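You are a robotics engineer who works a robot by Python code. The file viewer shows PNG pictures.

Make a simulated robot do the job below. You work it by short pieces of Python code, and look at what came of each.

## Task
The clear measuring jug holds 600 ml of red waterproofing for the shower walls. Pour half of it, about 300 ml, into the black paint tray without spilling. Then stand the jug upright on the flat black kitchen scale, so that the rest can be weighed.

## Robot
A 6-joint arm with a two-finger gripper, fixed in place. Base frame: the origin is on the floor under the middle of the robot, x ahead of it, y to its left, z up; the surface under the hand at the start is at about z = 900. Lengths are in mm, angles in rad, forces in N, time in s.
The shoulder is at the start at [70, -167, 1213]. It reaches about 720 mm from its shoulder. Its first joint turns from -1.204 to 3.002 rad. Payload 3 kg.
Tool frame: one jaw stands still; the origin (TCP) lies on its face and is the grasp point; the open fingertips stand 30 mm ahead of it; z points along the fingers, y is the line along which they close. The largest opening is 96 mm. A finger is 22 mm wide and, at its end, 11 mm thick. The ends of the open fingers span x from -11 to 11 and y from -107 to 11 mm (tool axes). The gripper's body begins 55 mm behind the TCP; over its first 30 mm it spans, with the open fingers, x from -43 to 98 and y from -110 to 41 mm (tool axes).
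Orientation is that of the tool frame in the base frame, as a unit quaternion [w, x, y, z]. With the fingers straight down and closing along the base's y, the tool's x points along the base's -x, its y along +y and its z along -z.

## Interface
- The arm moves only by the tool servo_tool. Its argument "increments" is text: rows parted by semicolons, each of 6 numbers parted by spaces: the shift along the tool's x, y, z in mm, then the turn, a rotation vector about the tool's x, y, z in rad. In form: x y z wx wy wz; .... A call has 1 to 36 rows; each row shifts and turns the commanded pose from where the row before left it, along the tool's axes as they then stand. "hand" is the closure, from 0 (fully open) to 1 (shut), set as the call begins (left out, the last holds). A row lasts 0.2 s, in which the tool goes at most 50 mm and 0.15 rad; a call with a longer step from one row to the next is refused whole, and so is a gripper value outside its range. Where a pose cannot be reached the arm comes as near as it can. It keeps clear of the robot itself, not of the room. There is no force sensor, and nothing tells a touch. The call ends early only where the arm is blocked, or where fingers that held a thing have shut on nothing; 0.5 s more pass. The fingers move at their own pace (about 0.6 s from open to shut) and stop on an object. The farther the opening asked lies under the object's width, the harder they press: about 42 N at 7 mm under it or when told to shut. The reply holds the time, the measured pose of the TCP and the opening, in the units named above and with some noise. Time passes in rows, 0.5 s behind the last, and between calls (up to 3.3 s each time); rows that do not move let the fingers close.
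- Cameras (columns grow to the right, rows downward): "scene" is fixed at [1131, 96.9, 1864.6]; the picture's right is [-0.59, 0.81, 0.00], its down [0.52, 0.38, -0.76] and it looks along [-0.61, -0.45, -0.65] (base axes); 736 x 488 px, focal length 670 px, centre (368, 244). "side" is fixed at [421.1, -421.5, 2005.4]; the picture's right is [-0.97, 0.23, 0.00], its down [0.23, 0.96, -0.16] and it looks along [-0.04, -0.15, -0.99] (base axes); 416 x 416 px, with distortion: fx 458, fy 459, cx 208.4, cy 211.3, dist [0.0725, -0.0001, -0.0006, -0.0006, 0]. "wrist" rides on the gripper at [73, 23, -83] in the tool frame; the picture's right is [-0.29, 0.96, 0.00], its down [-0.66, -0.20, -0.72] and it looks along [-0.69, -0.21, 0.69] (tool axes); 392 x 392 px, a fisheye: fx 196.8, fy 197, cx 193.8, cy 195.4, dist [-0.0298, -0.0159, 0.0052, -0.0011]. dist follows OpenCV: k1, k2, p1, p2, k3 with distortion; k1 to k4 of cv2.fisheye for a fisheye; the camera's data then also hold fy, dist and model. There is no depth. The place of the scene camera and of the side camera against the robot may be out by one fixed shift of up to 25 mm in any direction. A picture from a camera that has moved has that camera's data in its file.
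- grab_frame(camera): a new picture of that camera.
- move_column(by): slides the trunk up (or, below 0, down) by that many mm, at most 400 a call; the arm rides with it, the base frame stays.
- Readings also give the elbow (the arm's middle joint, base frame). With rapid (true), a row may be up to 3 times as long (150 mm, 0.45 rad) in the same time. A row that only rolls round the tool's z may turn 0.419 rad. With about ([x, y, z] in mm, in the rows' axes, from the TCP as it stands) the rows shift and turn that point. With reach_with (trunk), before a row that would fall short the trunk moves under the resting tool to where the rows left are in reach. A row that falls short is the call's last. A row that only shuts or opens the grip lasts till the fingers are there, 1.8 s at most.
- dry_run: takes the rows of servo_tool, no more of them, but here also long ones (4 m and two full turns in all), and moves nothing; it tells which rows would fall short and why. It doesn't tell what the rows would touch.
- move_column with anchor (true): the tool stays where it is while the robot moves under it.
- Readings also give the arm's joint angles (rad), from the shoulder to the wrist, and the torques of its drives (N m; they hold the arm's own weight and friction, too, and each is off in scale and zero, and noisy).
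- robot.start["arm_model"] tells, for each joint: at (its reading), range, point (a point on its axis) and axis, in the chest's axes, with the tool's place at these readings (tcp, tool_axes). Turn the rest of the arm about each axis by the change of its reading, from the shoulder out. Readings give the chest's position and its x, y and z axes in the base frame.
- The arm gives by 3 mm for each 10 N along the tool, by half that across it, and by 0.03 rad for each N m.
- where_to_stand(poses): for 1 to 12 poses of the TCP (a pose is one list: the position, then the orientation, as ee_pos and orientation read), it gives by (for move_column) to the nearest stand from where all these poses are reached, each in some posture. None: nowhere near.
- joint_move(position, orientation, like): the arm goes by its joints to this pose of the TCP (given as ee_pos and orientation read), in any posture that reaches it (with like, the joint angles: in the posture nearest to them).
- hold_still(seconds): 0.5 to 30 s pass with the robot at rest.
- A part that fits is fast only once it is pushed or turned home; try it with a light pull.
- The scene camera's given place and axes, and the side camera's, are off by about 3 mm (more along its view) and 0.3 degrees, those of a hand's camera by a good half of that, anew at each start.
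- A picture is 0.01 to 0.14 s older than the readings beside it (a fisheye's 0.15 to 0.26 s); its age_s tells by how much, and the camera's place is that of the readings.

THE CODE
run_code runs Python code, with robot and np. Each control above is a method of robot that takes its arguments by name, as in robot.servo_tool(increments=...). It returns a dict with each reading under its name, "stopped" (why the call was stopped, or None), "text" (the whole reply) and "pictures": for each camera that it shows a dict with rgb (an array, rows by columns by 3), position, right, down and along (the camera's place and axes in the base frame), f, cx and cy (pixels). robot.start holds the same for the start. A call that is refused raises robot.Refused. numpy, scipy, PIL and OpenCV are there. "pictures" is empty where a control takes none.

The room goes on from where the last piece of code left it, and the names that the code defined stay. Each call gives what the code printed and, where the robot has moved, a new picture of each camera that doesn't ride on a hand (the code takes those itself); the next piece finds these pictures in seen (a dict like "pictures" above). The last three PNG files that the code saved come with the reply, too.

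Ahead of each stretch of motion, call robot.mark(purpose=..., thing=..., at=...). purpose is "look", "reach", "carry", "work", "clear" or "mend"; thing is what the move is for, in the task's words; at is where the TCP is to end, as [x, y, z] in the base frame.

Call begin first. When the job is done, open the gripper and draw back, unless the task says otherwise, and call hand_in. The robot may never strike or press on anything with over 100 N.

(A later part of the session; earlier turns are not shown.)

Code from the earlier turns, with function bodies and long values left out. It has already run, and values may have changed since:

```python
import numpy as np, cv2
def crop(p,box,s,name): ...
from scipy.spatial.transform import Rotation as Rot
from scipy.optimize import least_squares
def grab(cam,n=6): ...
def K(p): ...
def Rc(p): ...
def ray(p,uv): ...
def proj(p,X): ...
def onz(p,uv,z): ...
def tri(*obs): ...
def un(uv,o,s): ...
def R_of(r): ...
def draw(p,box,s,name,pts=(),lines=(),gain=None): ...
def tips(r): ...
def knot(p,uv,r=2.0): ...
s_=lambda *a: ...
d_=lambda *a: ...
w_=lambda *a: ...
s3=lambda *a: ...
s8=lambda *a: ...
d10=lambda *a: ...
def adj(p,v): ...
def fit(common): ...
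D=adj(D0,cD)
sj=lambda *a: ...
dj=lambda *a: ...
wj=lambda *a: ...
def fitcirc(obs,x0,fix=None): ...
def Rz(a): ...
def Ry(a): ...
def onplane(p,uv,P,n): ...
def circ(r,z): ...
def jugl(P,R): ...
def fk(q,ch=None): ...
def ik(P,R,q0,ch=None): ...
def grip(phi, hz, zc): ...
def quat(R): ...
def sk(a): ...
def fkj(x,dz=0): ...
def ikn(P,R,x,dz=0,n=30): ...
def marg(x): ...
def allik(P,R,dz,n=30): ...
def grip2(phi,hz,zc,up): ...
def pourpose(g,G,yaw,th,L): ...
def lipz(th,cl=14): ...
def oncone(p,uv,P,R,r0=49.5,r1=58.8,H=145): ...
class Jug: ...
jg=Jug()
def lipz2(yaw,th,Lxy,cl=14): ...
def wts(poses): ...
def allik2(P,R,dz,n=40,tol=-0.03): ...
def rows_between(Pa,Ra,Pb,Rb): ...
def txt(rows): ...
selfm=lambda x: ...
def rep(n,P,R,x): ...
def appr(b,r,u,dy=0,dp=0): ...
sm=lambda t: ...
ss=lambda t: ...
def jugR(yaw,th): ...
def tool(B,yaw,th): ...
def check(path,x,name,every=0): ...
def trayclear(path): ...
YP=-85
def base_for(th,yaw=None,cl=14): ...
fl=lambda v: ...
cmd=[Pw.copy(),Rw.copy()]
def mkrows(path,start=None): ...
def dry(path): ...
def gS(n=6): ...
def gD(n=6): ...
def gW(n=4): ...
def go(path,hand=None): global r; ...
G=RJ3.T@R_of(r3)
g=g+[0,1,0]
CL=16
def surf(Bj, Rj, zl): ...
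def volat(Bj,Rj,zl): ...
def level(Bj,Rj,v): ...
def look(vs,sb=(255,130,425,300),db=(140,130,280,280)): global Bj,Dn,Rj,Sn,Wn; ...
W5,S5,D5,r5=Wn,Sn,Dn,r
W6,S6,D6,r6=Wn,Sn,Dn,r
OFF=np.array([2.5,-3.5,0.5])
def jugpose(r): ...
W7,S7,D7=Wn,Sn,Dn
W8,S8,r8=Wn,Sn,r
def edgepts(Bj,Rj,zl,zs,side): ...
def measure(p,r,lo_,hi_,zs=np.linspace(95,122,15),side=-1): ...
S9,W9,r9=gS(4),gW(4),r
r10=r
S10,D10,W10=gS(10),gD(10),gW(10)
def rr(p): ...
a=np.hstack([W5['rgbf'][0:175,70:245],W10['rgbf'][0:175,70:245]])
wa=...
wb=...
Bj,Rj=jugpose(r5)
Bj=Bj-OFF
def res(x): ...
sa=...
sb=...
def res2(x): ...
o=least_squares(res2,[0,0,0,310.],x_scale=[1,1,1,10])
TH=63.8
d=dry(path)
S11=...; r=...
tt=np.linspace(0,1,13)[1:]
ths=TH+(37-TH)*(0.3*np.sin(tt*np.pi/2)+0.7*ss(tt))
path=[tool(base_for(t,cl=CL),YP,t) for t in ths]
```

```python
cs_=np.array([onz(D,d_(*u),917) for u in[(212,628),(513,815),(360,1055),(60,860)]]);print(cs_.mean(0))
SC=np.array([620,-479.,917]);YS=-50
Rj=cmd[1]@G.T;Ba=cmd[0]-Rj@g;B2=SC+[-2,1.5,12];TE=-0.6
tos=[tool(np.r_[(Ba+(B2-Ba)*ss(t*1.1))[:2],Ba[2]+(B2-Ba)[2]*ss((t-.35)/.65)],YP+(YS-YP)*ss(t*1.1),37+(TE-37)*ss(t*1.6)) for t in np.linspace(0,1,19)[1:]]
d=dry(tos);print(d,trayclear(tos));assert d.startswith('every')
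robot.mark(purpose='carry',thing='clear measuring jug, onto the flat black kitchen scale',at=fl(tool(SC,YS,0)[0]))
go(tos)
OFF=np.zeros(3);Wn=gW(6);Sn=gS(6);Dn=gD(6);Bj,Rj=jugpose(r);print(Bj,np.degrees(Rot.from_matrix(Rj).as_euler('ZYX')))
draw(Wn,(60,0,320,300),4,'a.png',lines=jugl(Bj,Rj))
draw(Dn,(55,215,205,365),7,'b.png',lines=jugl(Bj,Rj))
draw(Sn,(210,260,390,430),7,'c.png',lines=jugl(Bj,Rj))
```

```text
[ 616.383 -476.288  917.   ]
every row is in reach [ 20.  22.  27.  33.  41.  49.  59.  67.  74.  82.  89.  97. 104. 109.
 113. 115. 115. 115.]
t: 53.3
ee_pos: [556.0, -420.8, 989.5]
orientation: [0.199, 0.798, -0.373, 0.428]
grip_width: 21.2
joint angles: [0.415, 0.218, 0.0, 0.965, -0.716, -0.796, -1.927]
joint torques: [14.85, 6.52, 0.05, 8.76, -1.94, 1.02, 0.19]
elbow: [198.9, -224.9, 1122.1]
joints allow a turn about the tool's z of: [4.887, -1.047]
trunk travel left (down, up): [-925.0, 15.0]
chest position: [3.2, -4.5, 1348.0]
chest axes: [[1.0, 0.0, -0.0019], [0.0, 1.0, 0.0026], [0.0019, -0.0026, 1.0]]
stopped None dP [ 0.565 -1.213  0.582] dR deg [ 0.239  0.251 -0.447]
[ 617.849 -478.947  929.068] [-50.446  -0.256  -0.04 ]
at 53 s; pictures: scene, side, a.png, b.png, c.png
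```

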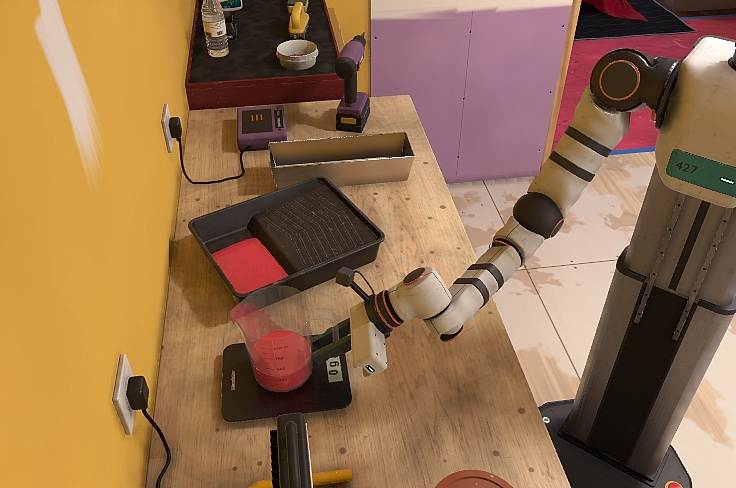

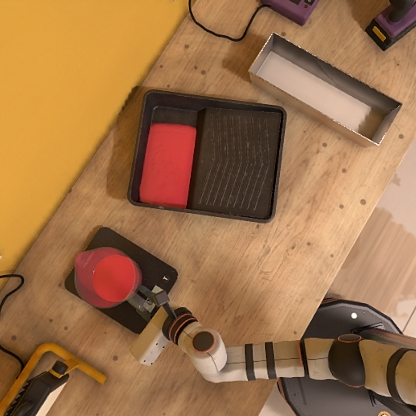

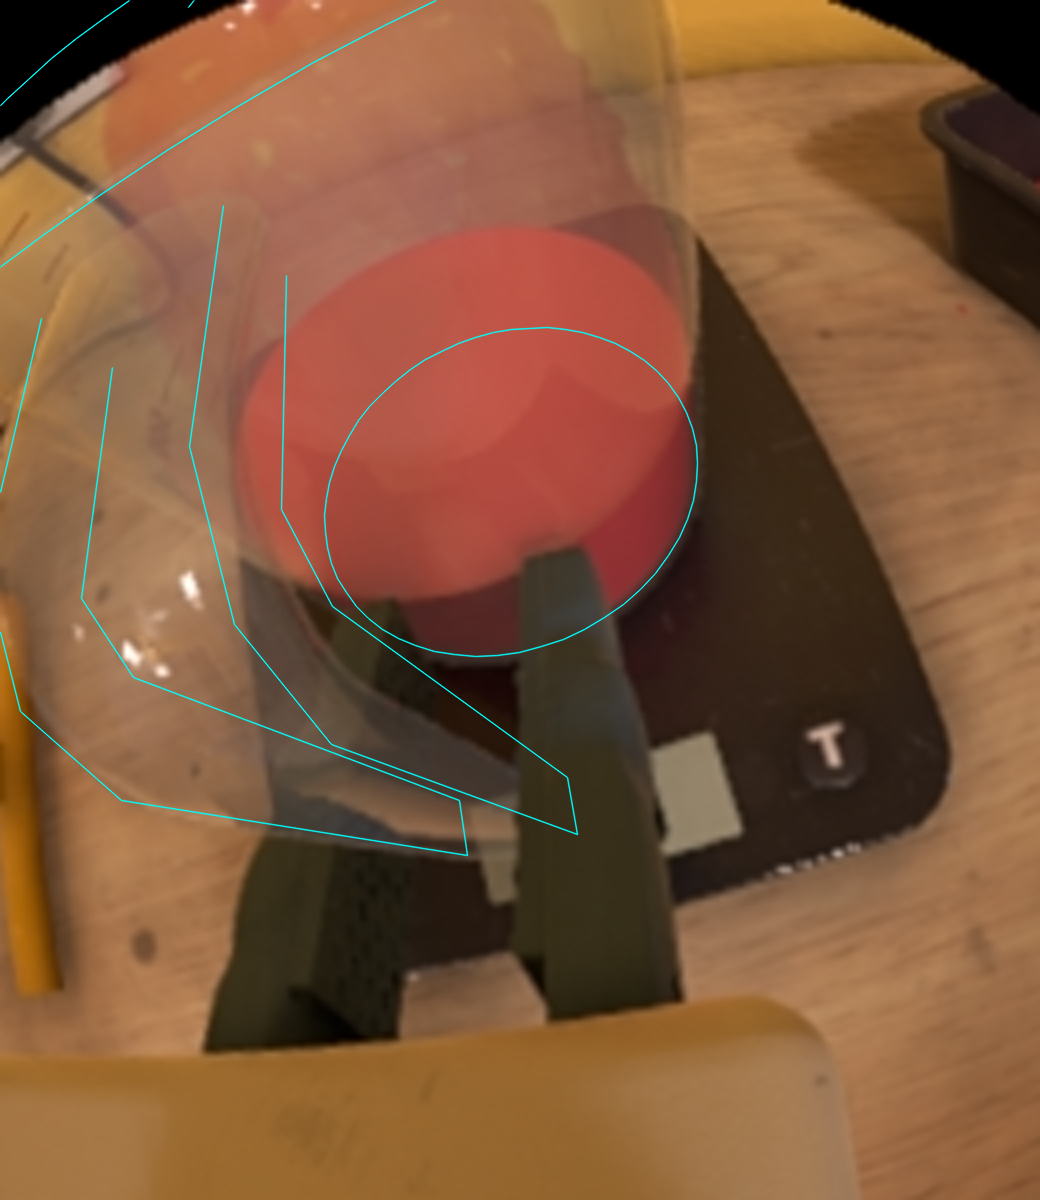

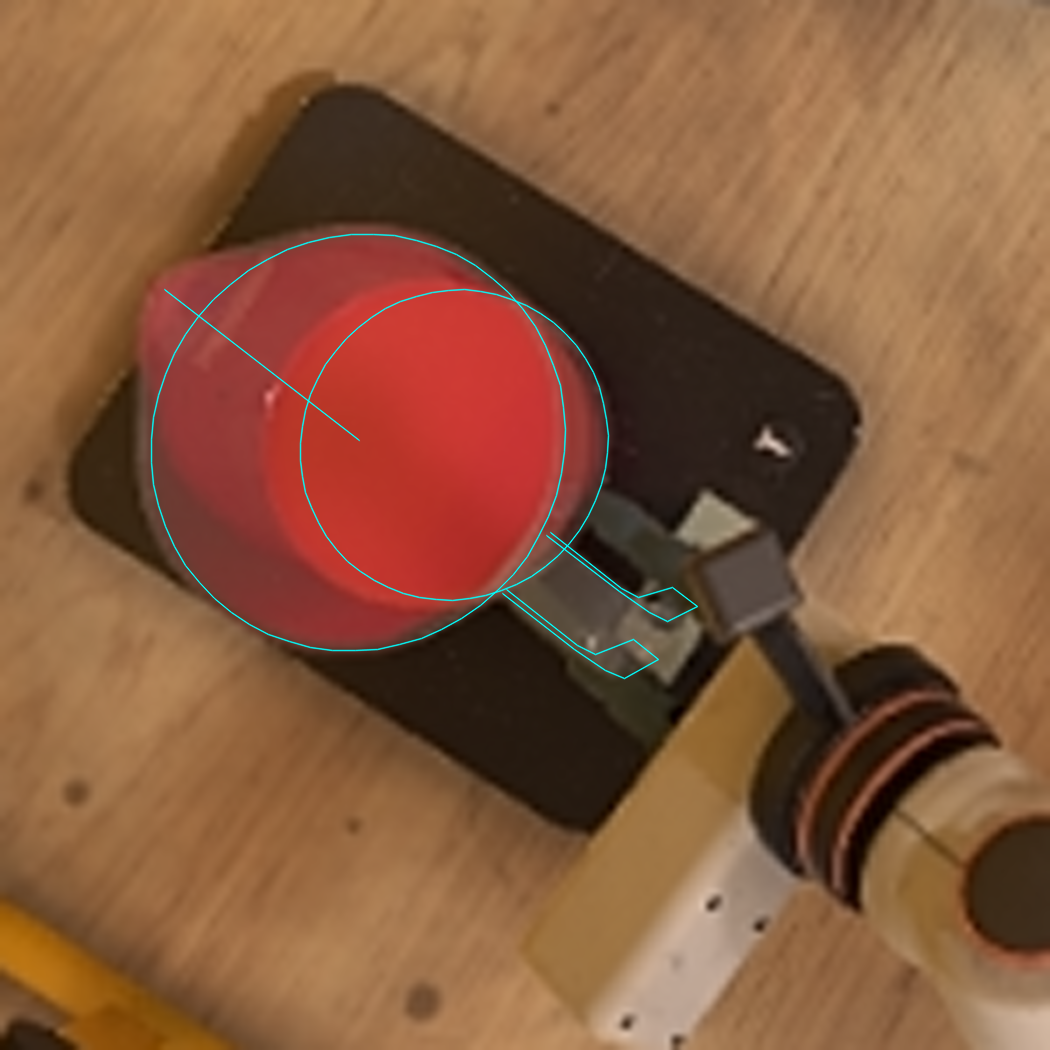

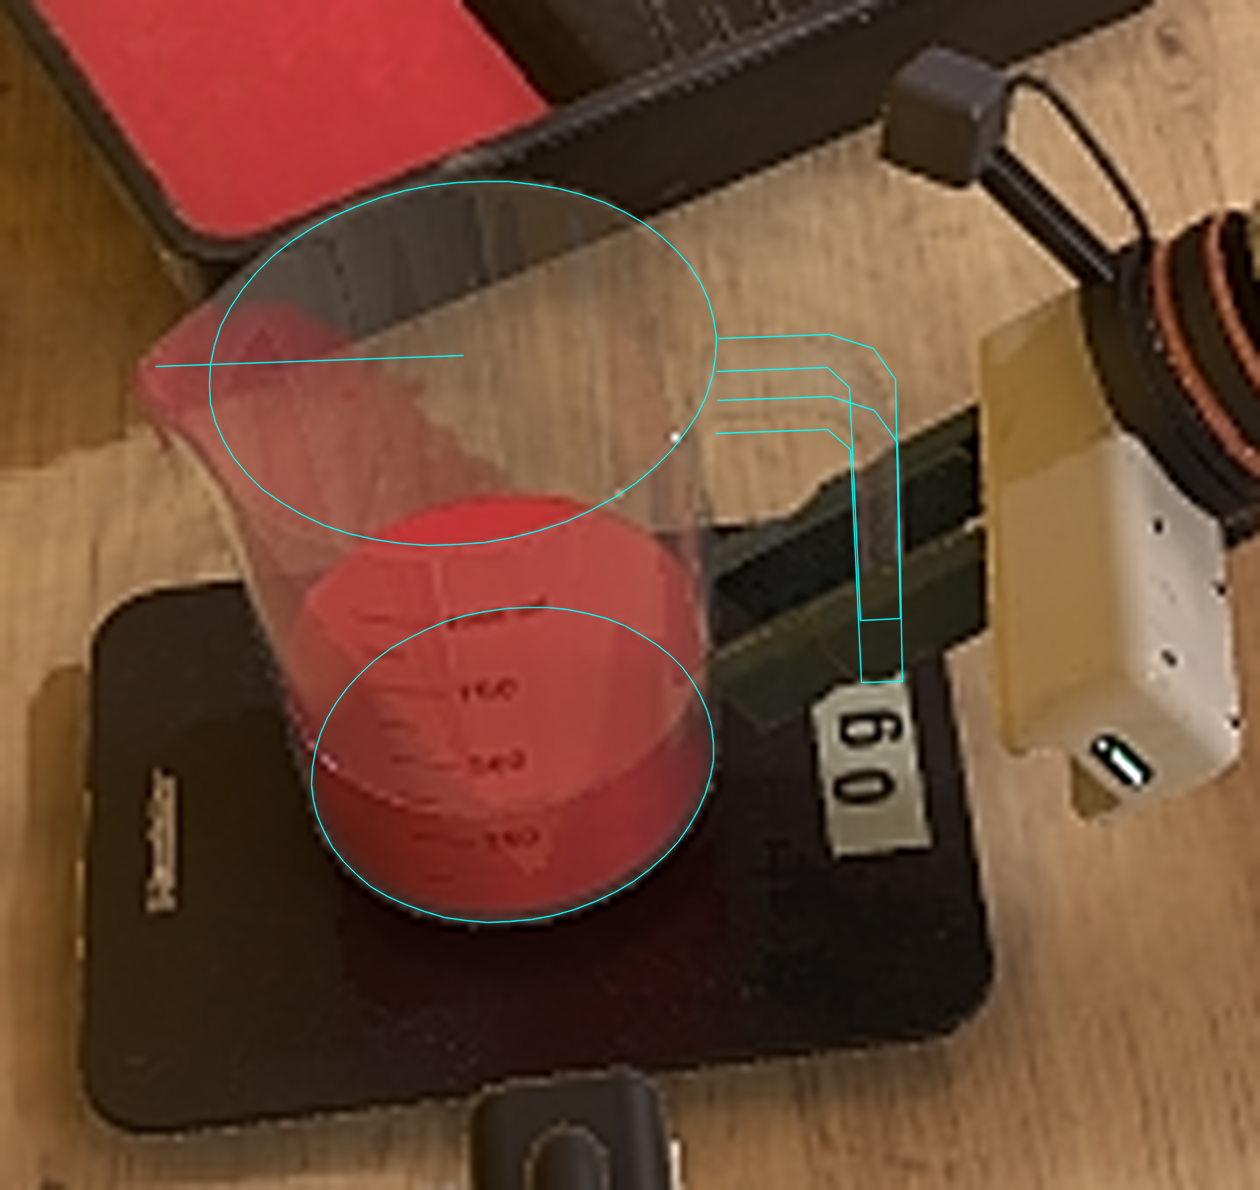

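```python
B3=B2+[0,0,-13.5];TE2=-1.0
path=[tool(B2+(B3-B2)*ss(t),YS,TE+(TE2-TE)*ss(t)) for t in np.linspace(0,1,7)[1:]]
robot.mark(purpose='carry',thing='clear measuring jug, onto the flat black kitchen scale',at=fl(path[-1][0]))
go(path)
Wn=gW(4);Sn=gS(6);Bj,Rj=jugpose(r);print(Bj,np.degrees(Rot.from_matrix(Rj).as_euler('ZYX')))
draw(Wn,(60,0,320,300),3,'a.png')
draw(Sn,(210,260,390,430),7,'c.png')
```

```text
t: 55.5
ee_pos: [555.6, -420.5, 976.7]
orientation: [0.201, 0.796, -0.37, 0.436]
grip_width: 21.2
joint angles: [0.419, 0.218, 0.0, 0.89, -0.785, -0.735, -1.845]
joint torques: [13.65, 5.93, 0.06, 7.47, -1.46, 0.41, 0.19]
elbow: [201.1, -225.0, 1124.8]
joints allow a turn about the tool's z of: [4.712, -1.047]
trunk travel left (down, up): [-925.0, 15.0]
chest position: [2.7, -4.0, 1348.0]
chest axes: [[1.0, 0.0, -0.0015], [0.0, 1.0, 0.0022], [0.0015, -0.0022, 1.0]]
stopped None dP [ 0.432 -1.232  1.874] dR deg [-0.17  -0.17  -0.174]
[ 618.431 -479.097  917.734] [-50.174  -1.239   0.022]
at 55 s; pictures: scene, side, a.png, c.png
```

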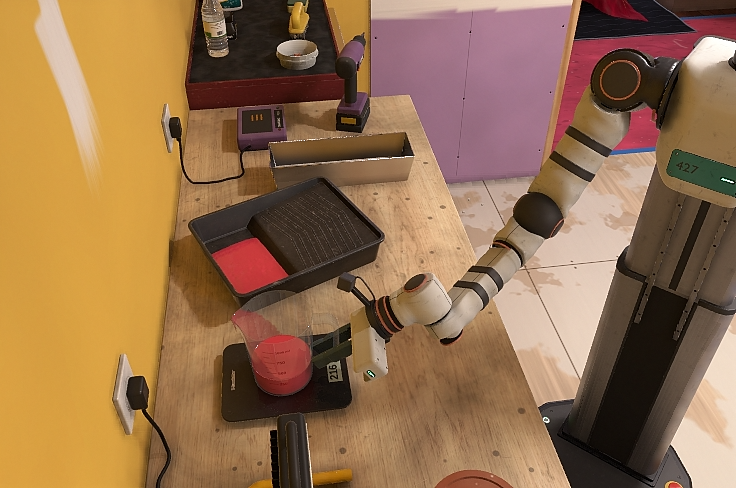

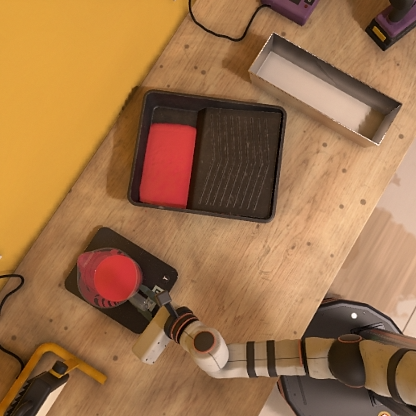

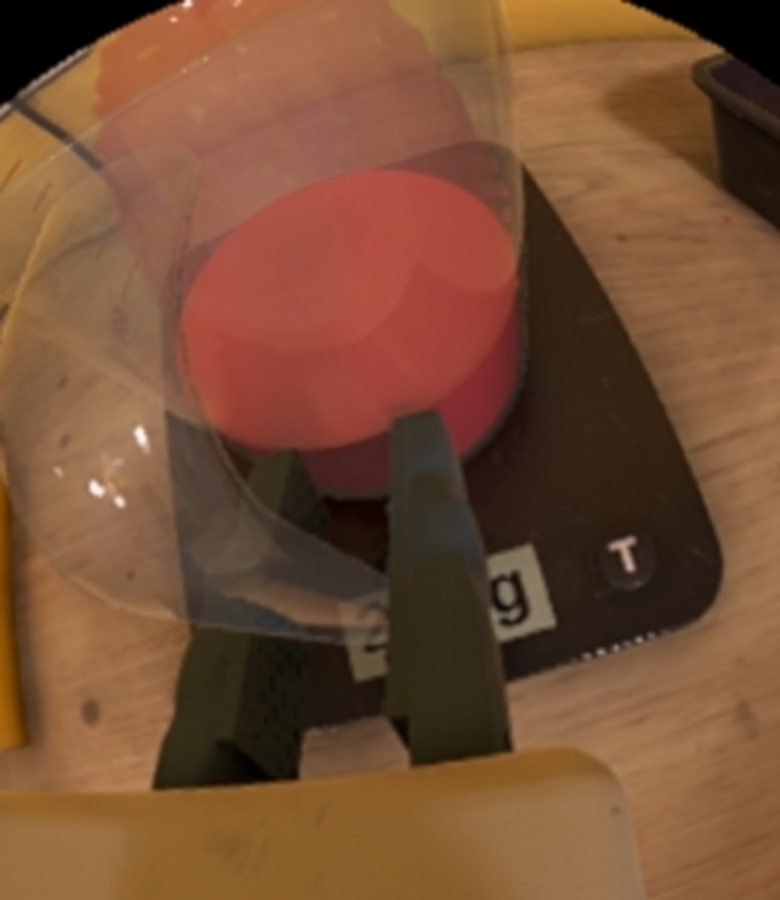

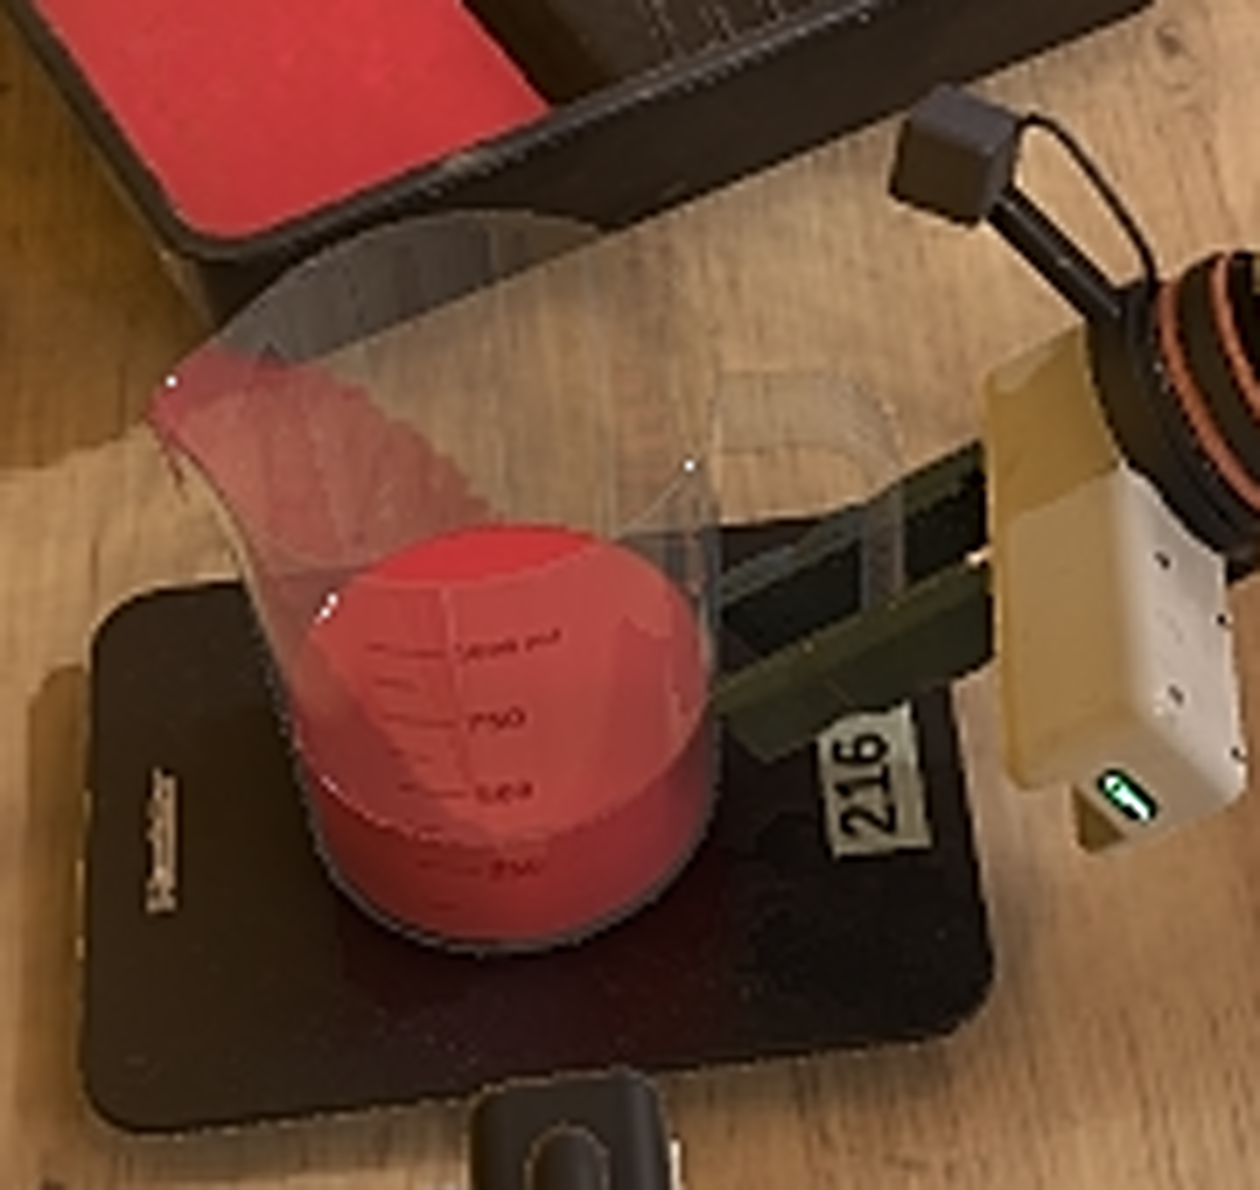

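```python
go([(cmd[0]+[0,0,-1.0],cmd[1].copy())])
Pa,Ra=cmd[0].copy(),cmd[1].copy();Rs=Rz(np.radians(YS))
path=[(Pa+Rs@[-115*ss(t),-10*ss(t*2.5),85*ss(t)**1.3],Ra) for t in np.linspace(0,1,11)[1:]]
d=dry(path);print(d);assert d.startswith('every')
robot.mark(purpose='clear',thing='clear measuring jug',at=fl(path[-1][0]))
go([(Pa,Ra)],hand=0.4);assert r['grip_width']>45
go(path,hand=0.0)
Wn=gW(6);Sn=gS(10);Dn=gD(10)
draw(Wn,(0,0,392,392),3,'a.png')
draw(Dn,(50,70,330,370),4,'b.png')
draw(Sn,(210,260,390,430),7,'c.png')
```

```text
t: 55.8
ee_pos: [555.7, -420.1, 976.3]
orientation: [0.203, 0.794, -0.371, 0.436]
grip_width: 21.2
joint angles: [0.422, 0.216, 0.0, 0.881, -0.798, -0.731, -1.833]
joint torques: [13.18, 4.79, 0.06, 6.8, -1.13, 0.51, 0.1]
elbow: [201.4, -223.3, 1125.1]
joints allow a turn about the tool's z of: [4.712, -1.047]
trunk travel left (down, up): [-925.0, 15.0]
chest position: [1.7, -3.1, 1347.0]
chest axes: [[1.0, 0.0, -0.0012], [0.0001, 1.0, 0.0022], [0.0012, -0.0022, 1.0]]
stopped None dP [ 0.532 -0.832  2.474] dR deg [-0.349 -0.208 -0.449]
every row is in reach
t: 57.1
ee_pos: [555.5, -420.1, 975.8]
orientation: [0.2, 0.797, -0.372, 0.433]
grip_width: 57.2
joint angles: [0.428, 0.216, 0.0, 0.878, -0.78, -0.735, -1.847]
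joint torques: [12.35, 4.82, 0.16, 6.08, -0.96, 0.54, 0.21]
elbow: [203.7, -221.6, 1126.8]
joints allow a turn about the tool's z of: [4.712, -1.047]
trunk travel left (down, up): [-925.0, 15.0]
chest position: [0.9, -1.9, 1346.8]
chest axes: [[1.0, 0.0, -0.0008], [0.0, 1.0, 0.0019], [0.0008, -0.0019, 1.0]]
stopped None dP [ 0.332 -0.832  1.974] dR deg [ 0.171  0.065 -0.333]
t: 59.7
ee_pos: [474.4, -337.9, 1060.2]
orientation: [0.199, 0.797, -0.372, 0.432]
grip_width: 96.1
joint angles: [0.089, 0.026, 0.0, 1.73, -0.744, -1.175, -2.201]
joint torques: [9.0, 1.26, -0.08, 6.12, -1.17, 0.67, 0.18]
elbow: [118.8, -173.0, 1088.9]
joints allow a turn about the tool's z of: [5.061, -0.698]
trunk travel left (down, up): [-925.0, 15.0]
chest position: [0.5, -1.5, 1346.8]
chest axes: [[1.0, 0.0, -0.0005], [0.0, 1.0, 0.0016], [0.0005, -0.0016, 1.0]]
stopped None dP [ 0.814 -0.299  1.374] dR deg [ 0.304  0.115 -0.306]
at 60 s; pictures: scene, side, a.png, b.png, c.png
```

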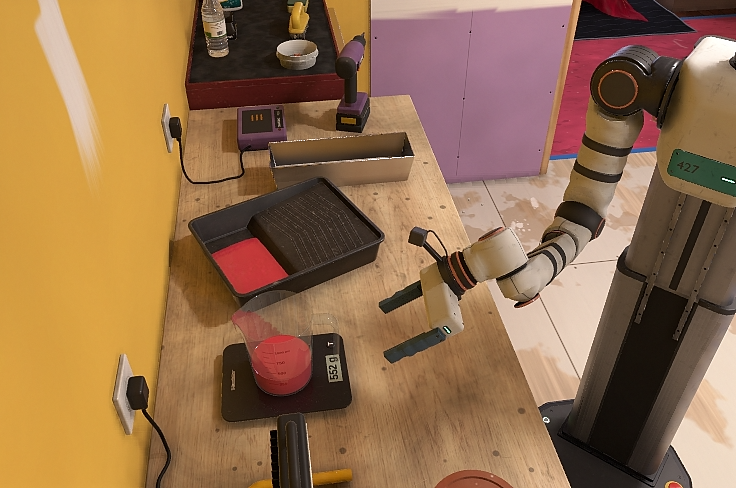

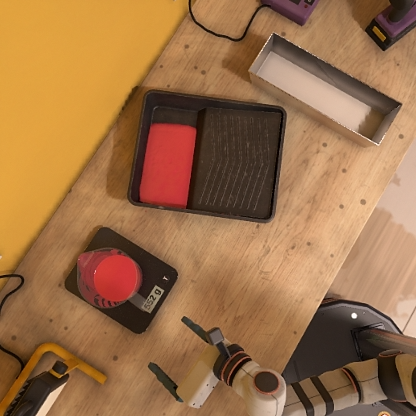

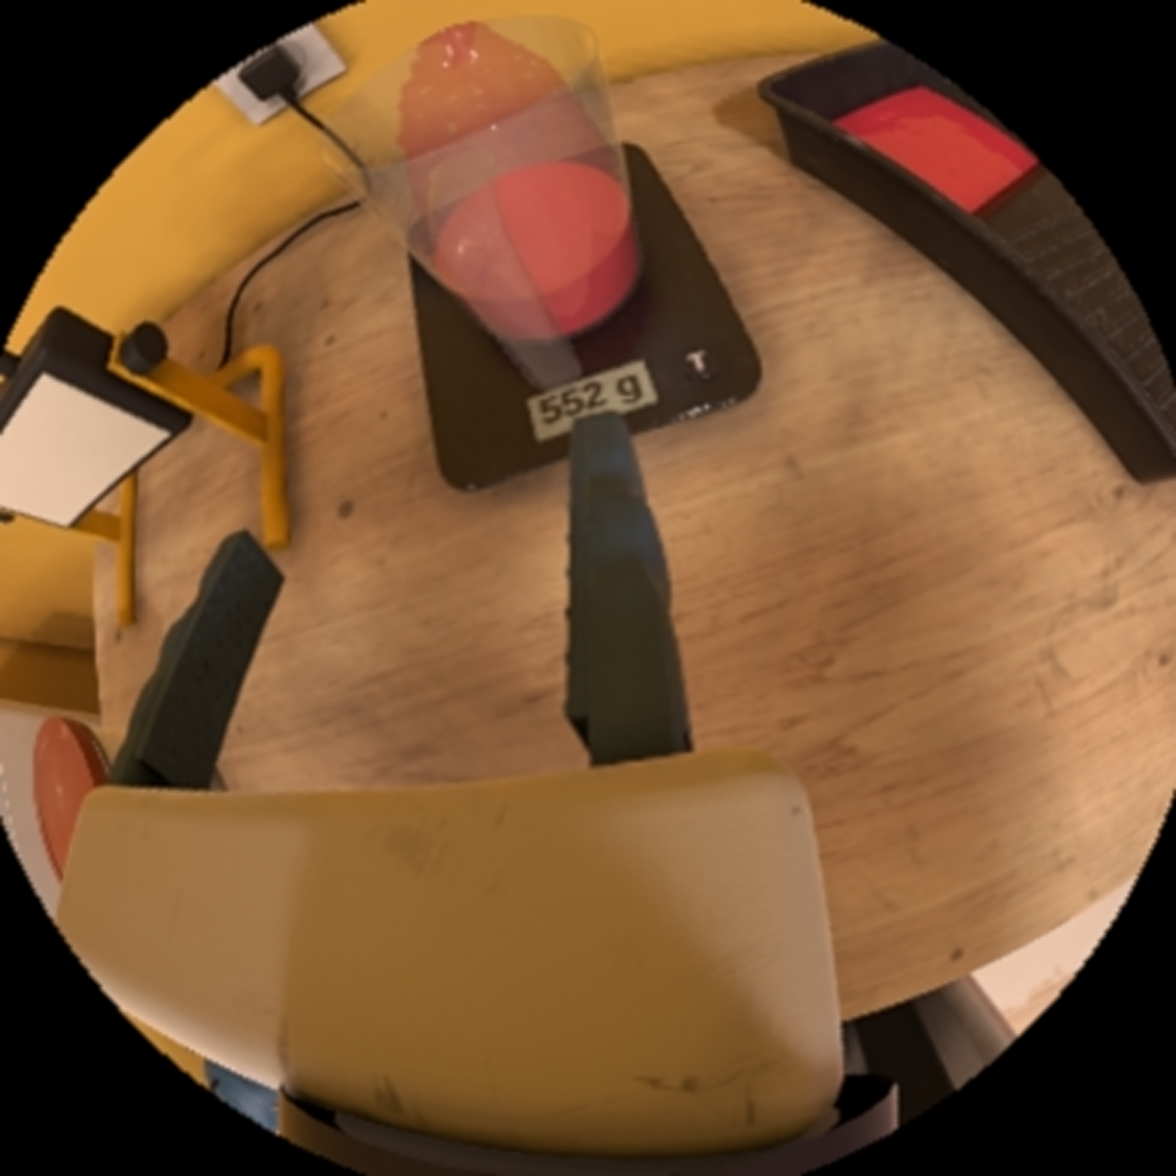

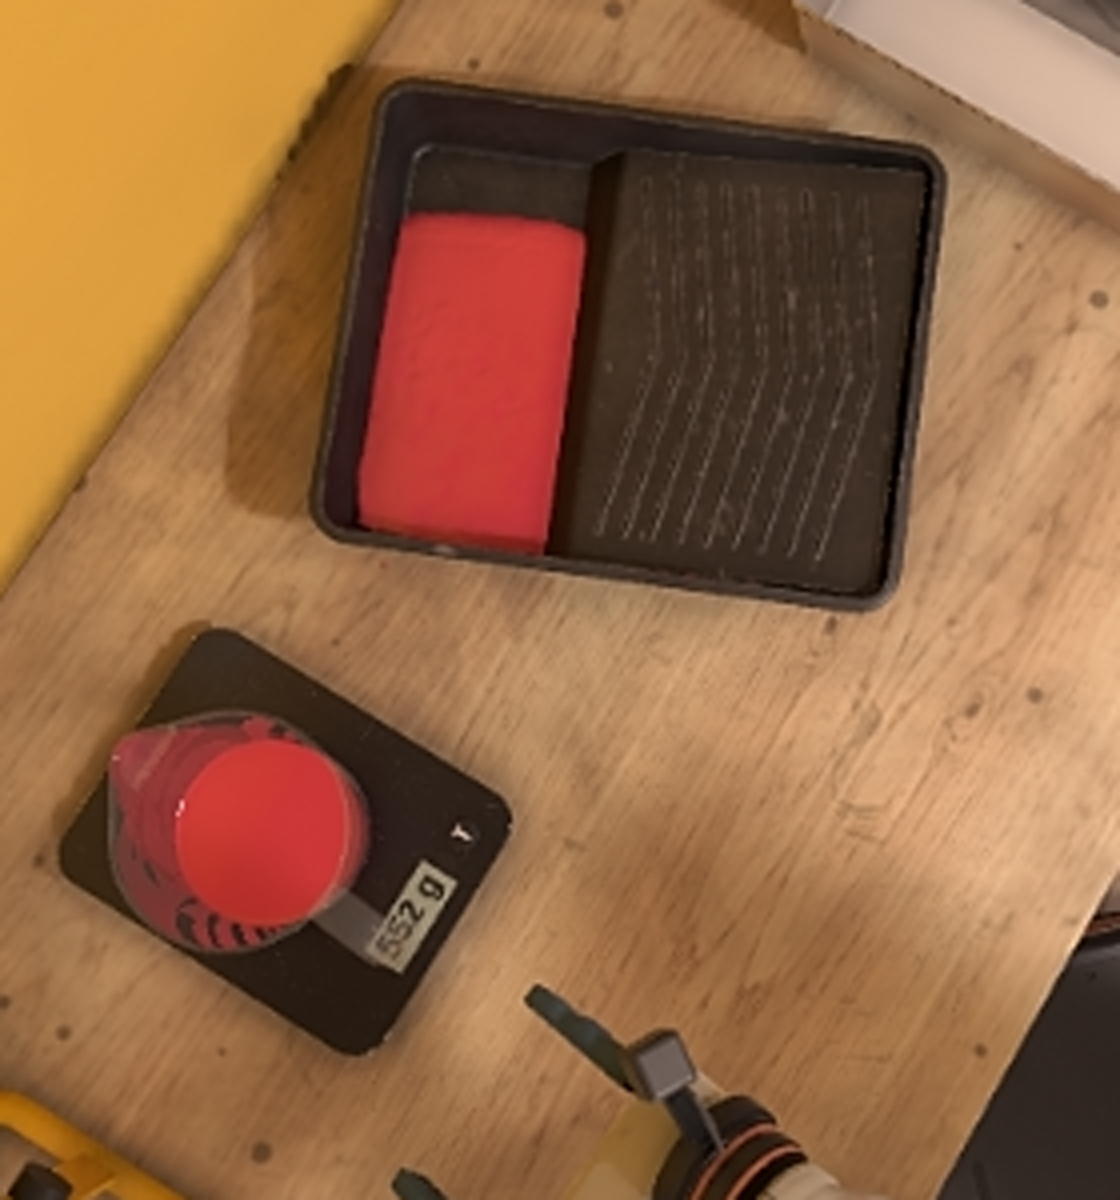

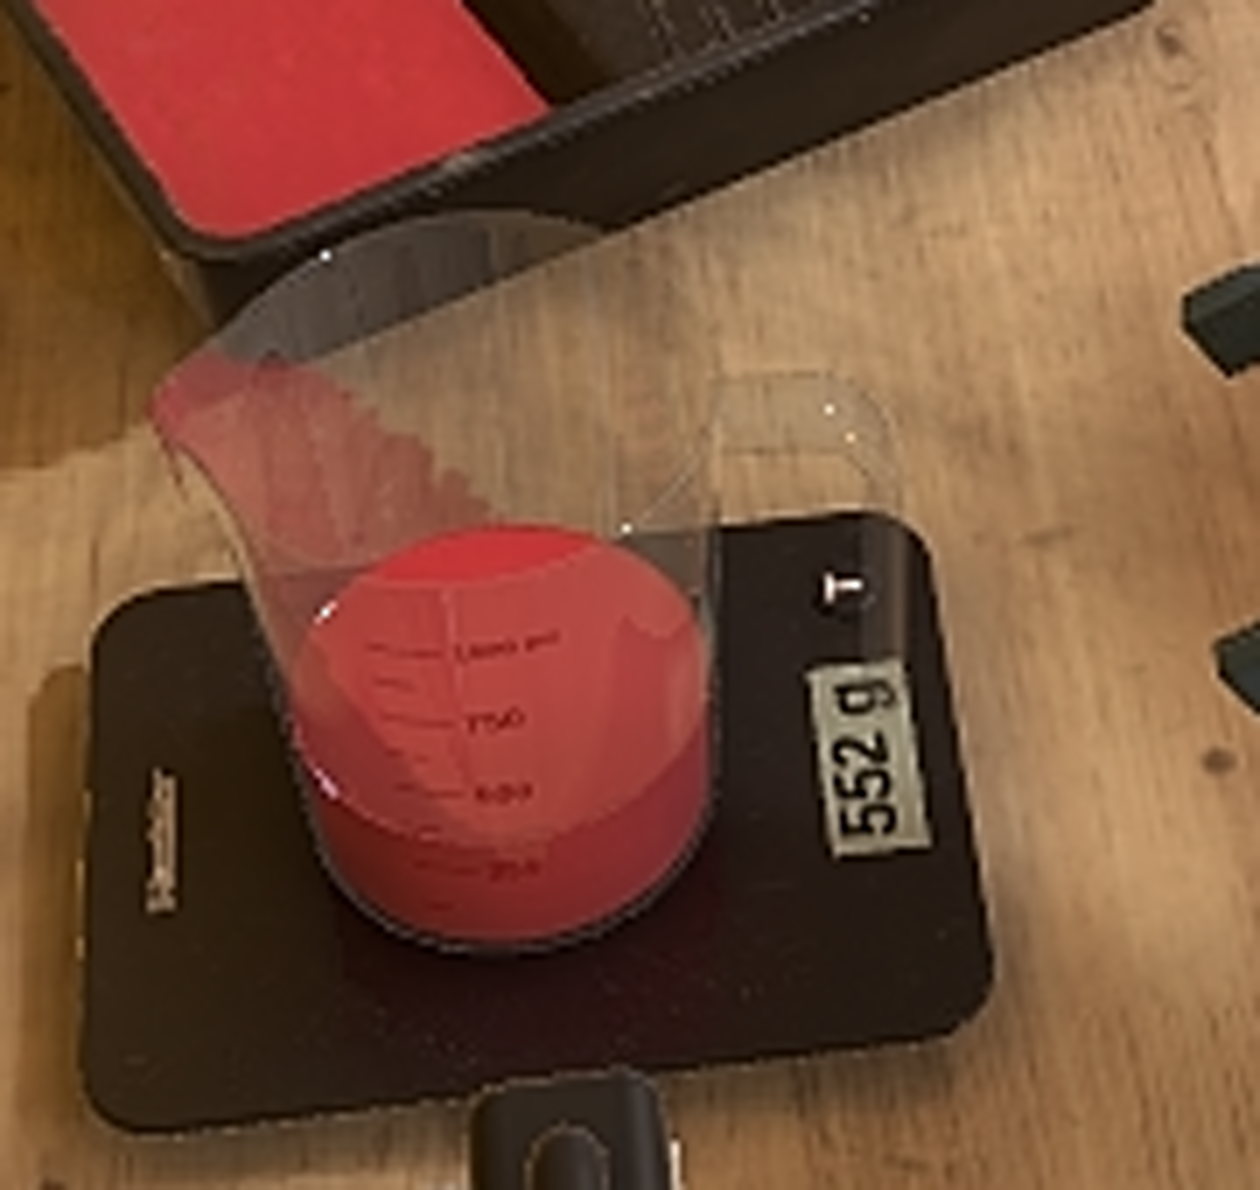

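```python
f7=lambda *a:un(a,(210,260),7);w3=lambda *a:un(a,(0,0),3)
obs=[(Sn,f7(*u)) for u in[(520,523),(400,552),(620,548),(708,680),(660,775),(570,832),(480,850),(390,830),(296,700)]]+[(Dn,d_(*u)) for u in[(268,740),(176,833),(262,923),(203,768),(200,897),(328,765)]]
X=fitcirc(obs,[620,-480,960,50]);print('ml left',jg.vol(0,[0,0,X[2]-917.3])*600/608)
```

```text
[ 618.43  -479.345  959.205   50.734] [ 1.1  0.6 -0.1  0.5  0.1  0.5  1.1  0.  -1.   0.2 -0.2 -1.3  0.6 -0.5
 -1.7]
ml left 287.5576693292574
at 60 s; pictures: none, as the robot has not moved
```

Request:
hand_in()

```text
Handed in.
```

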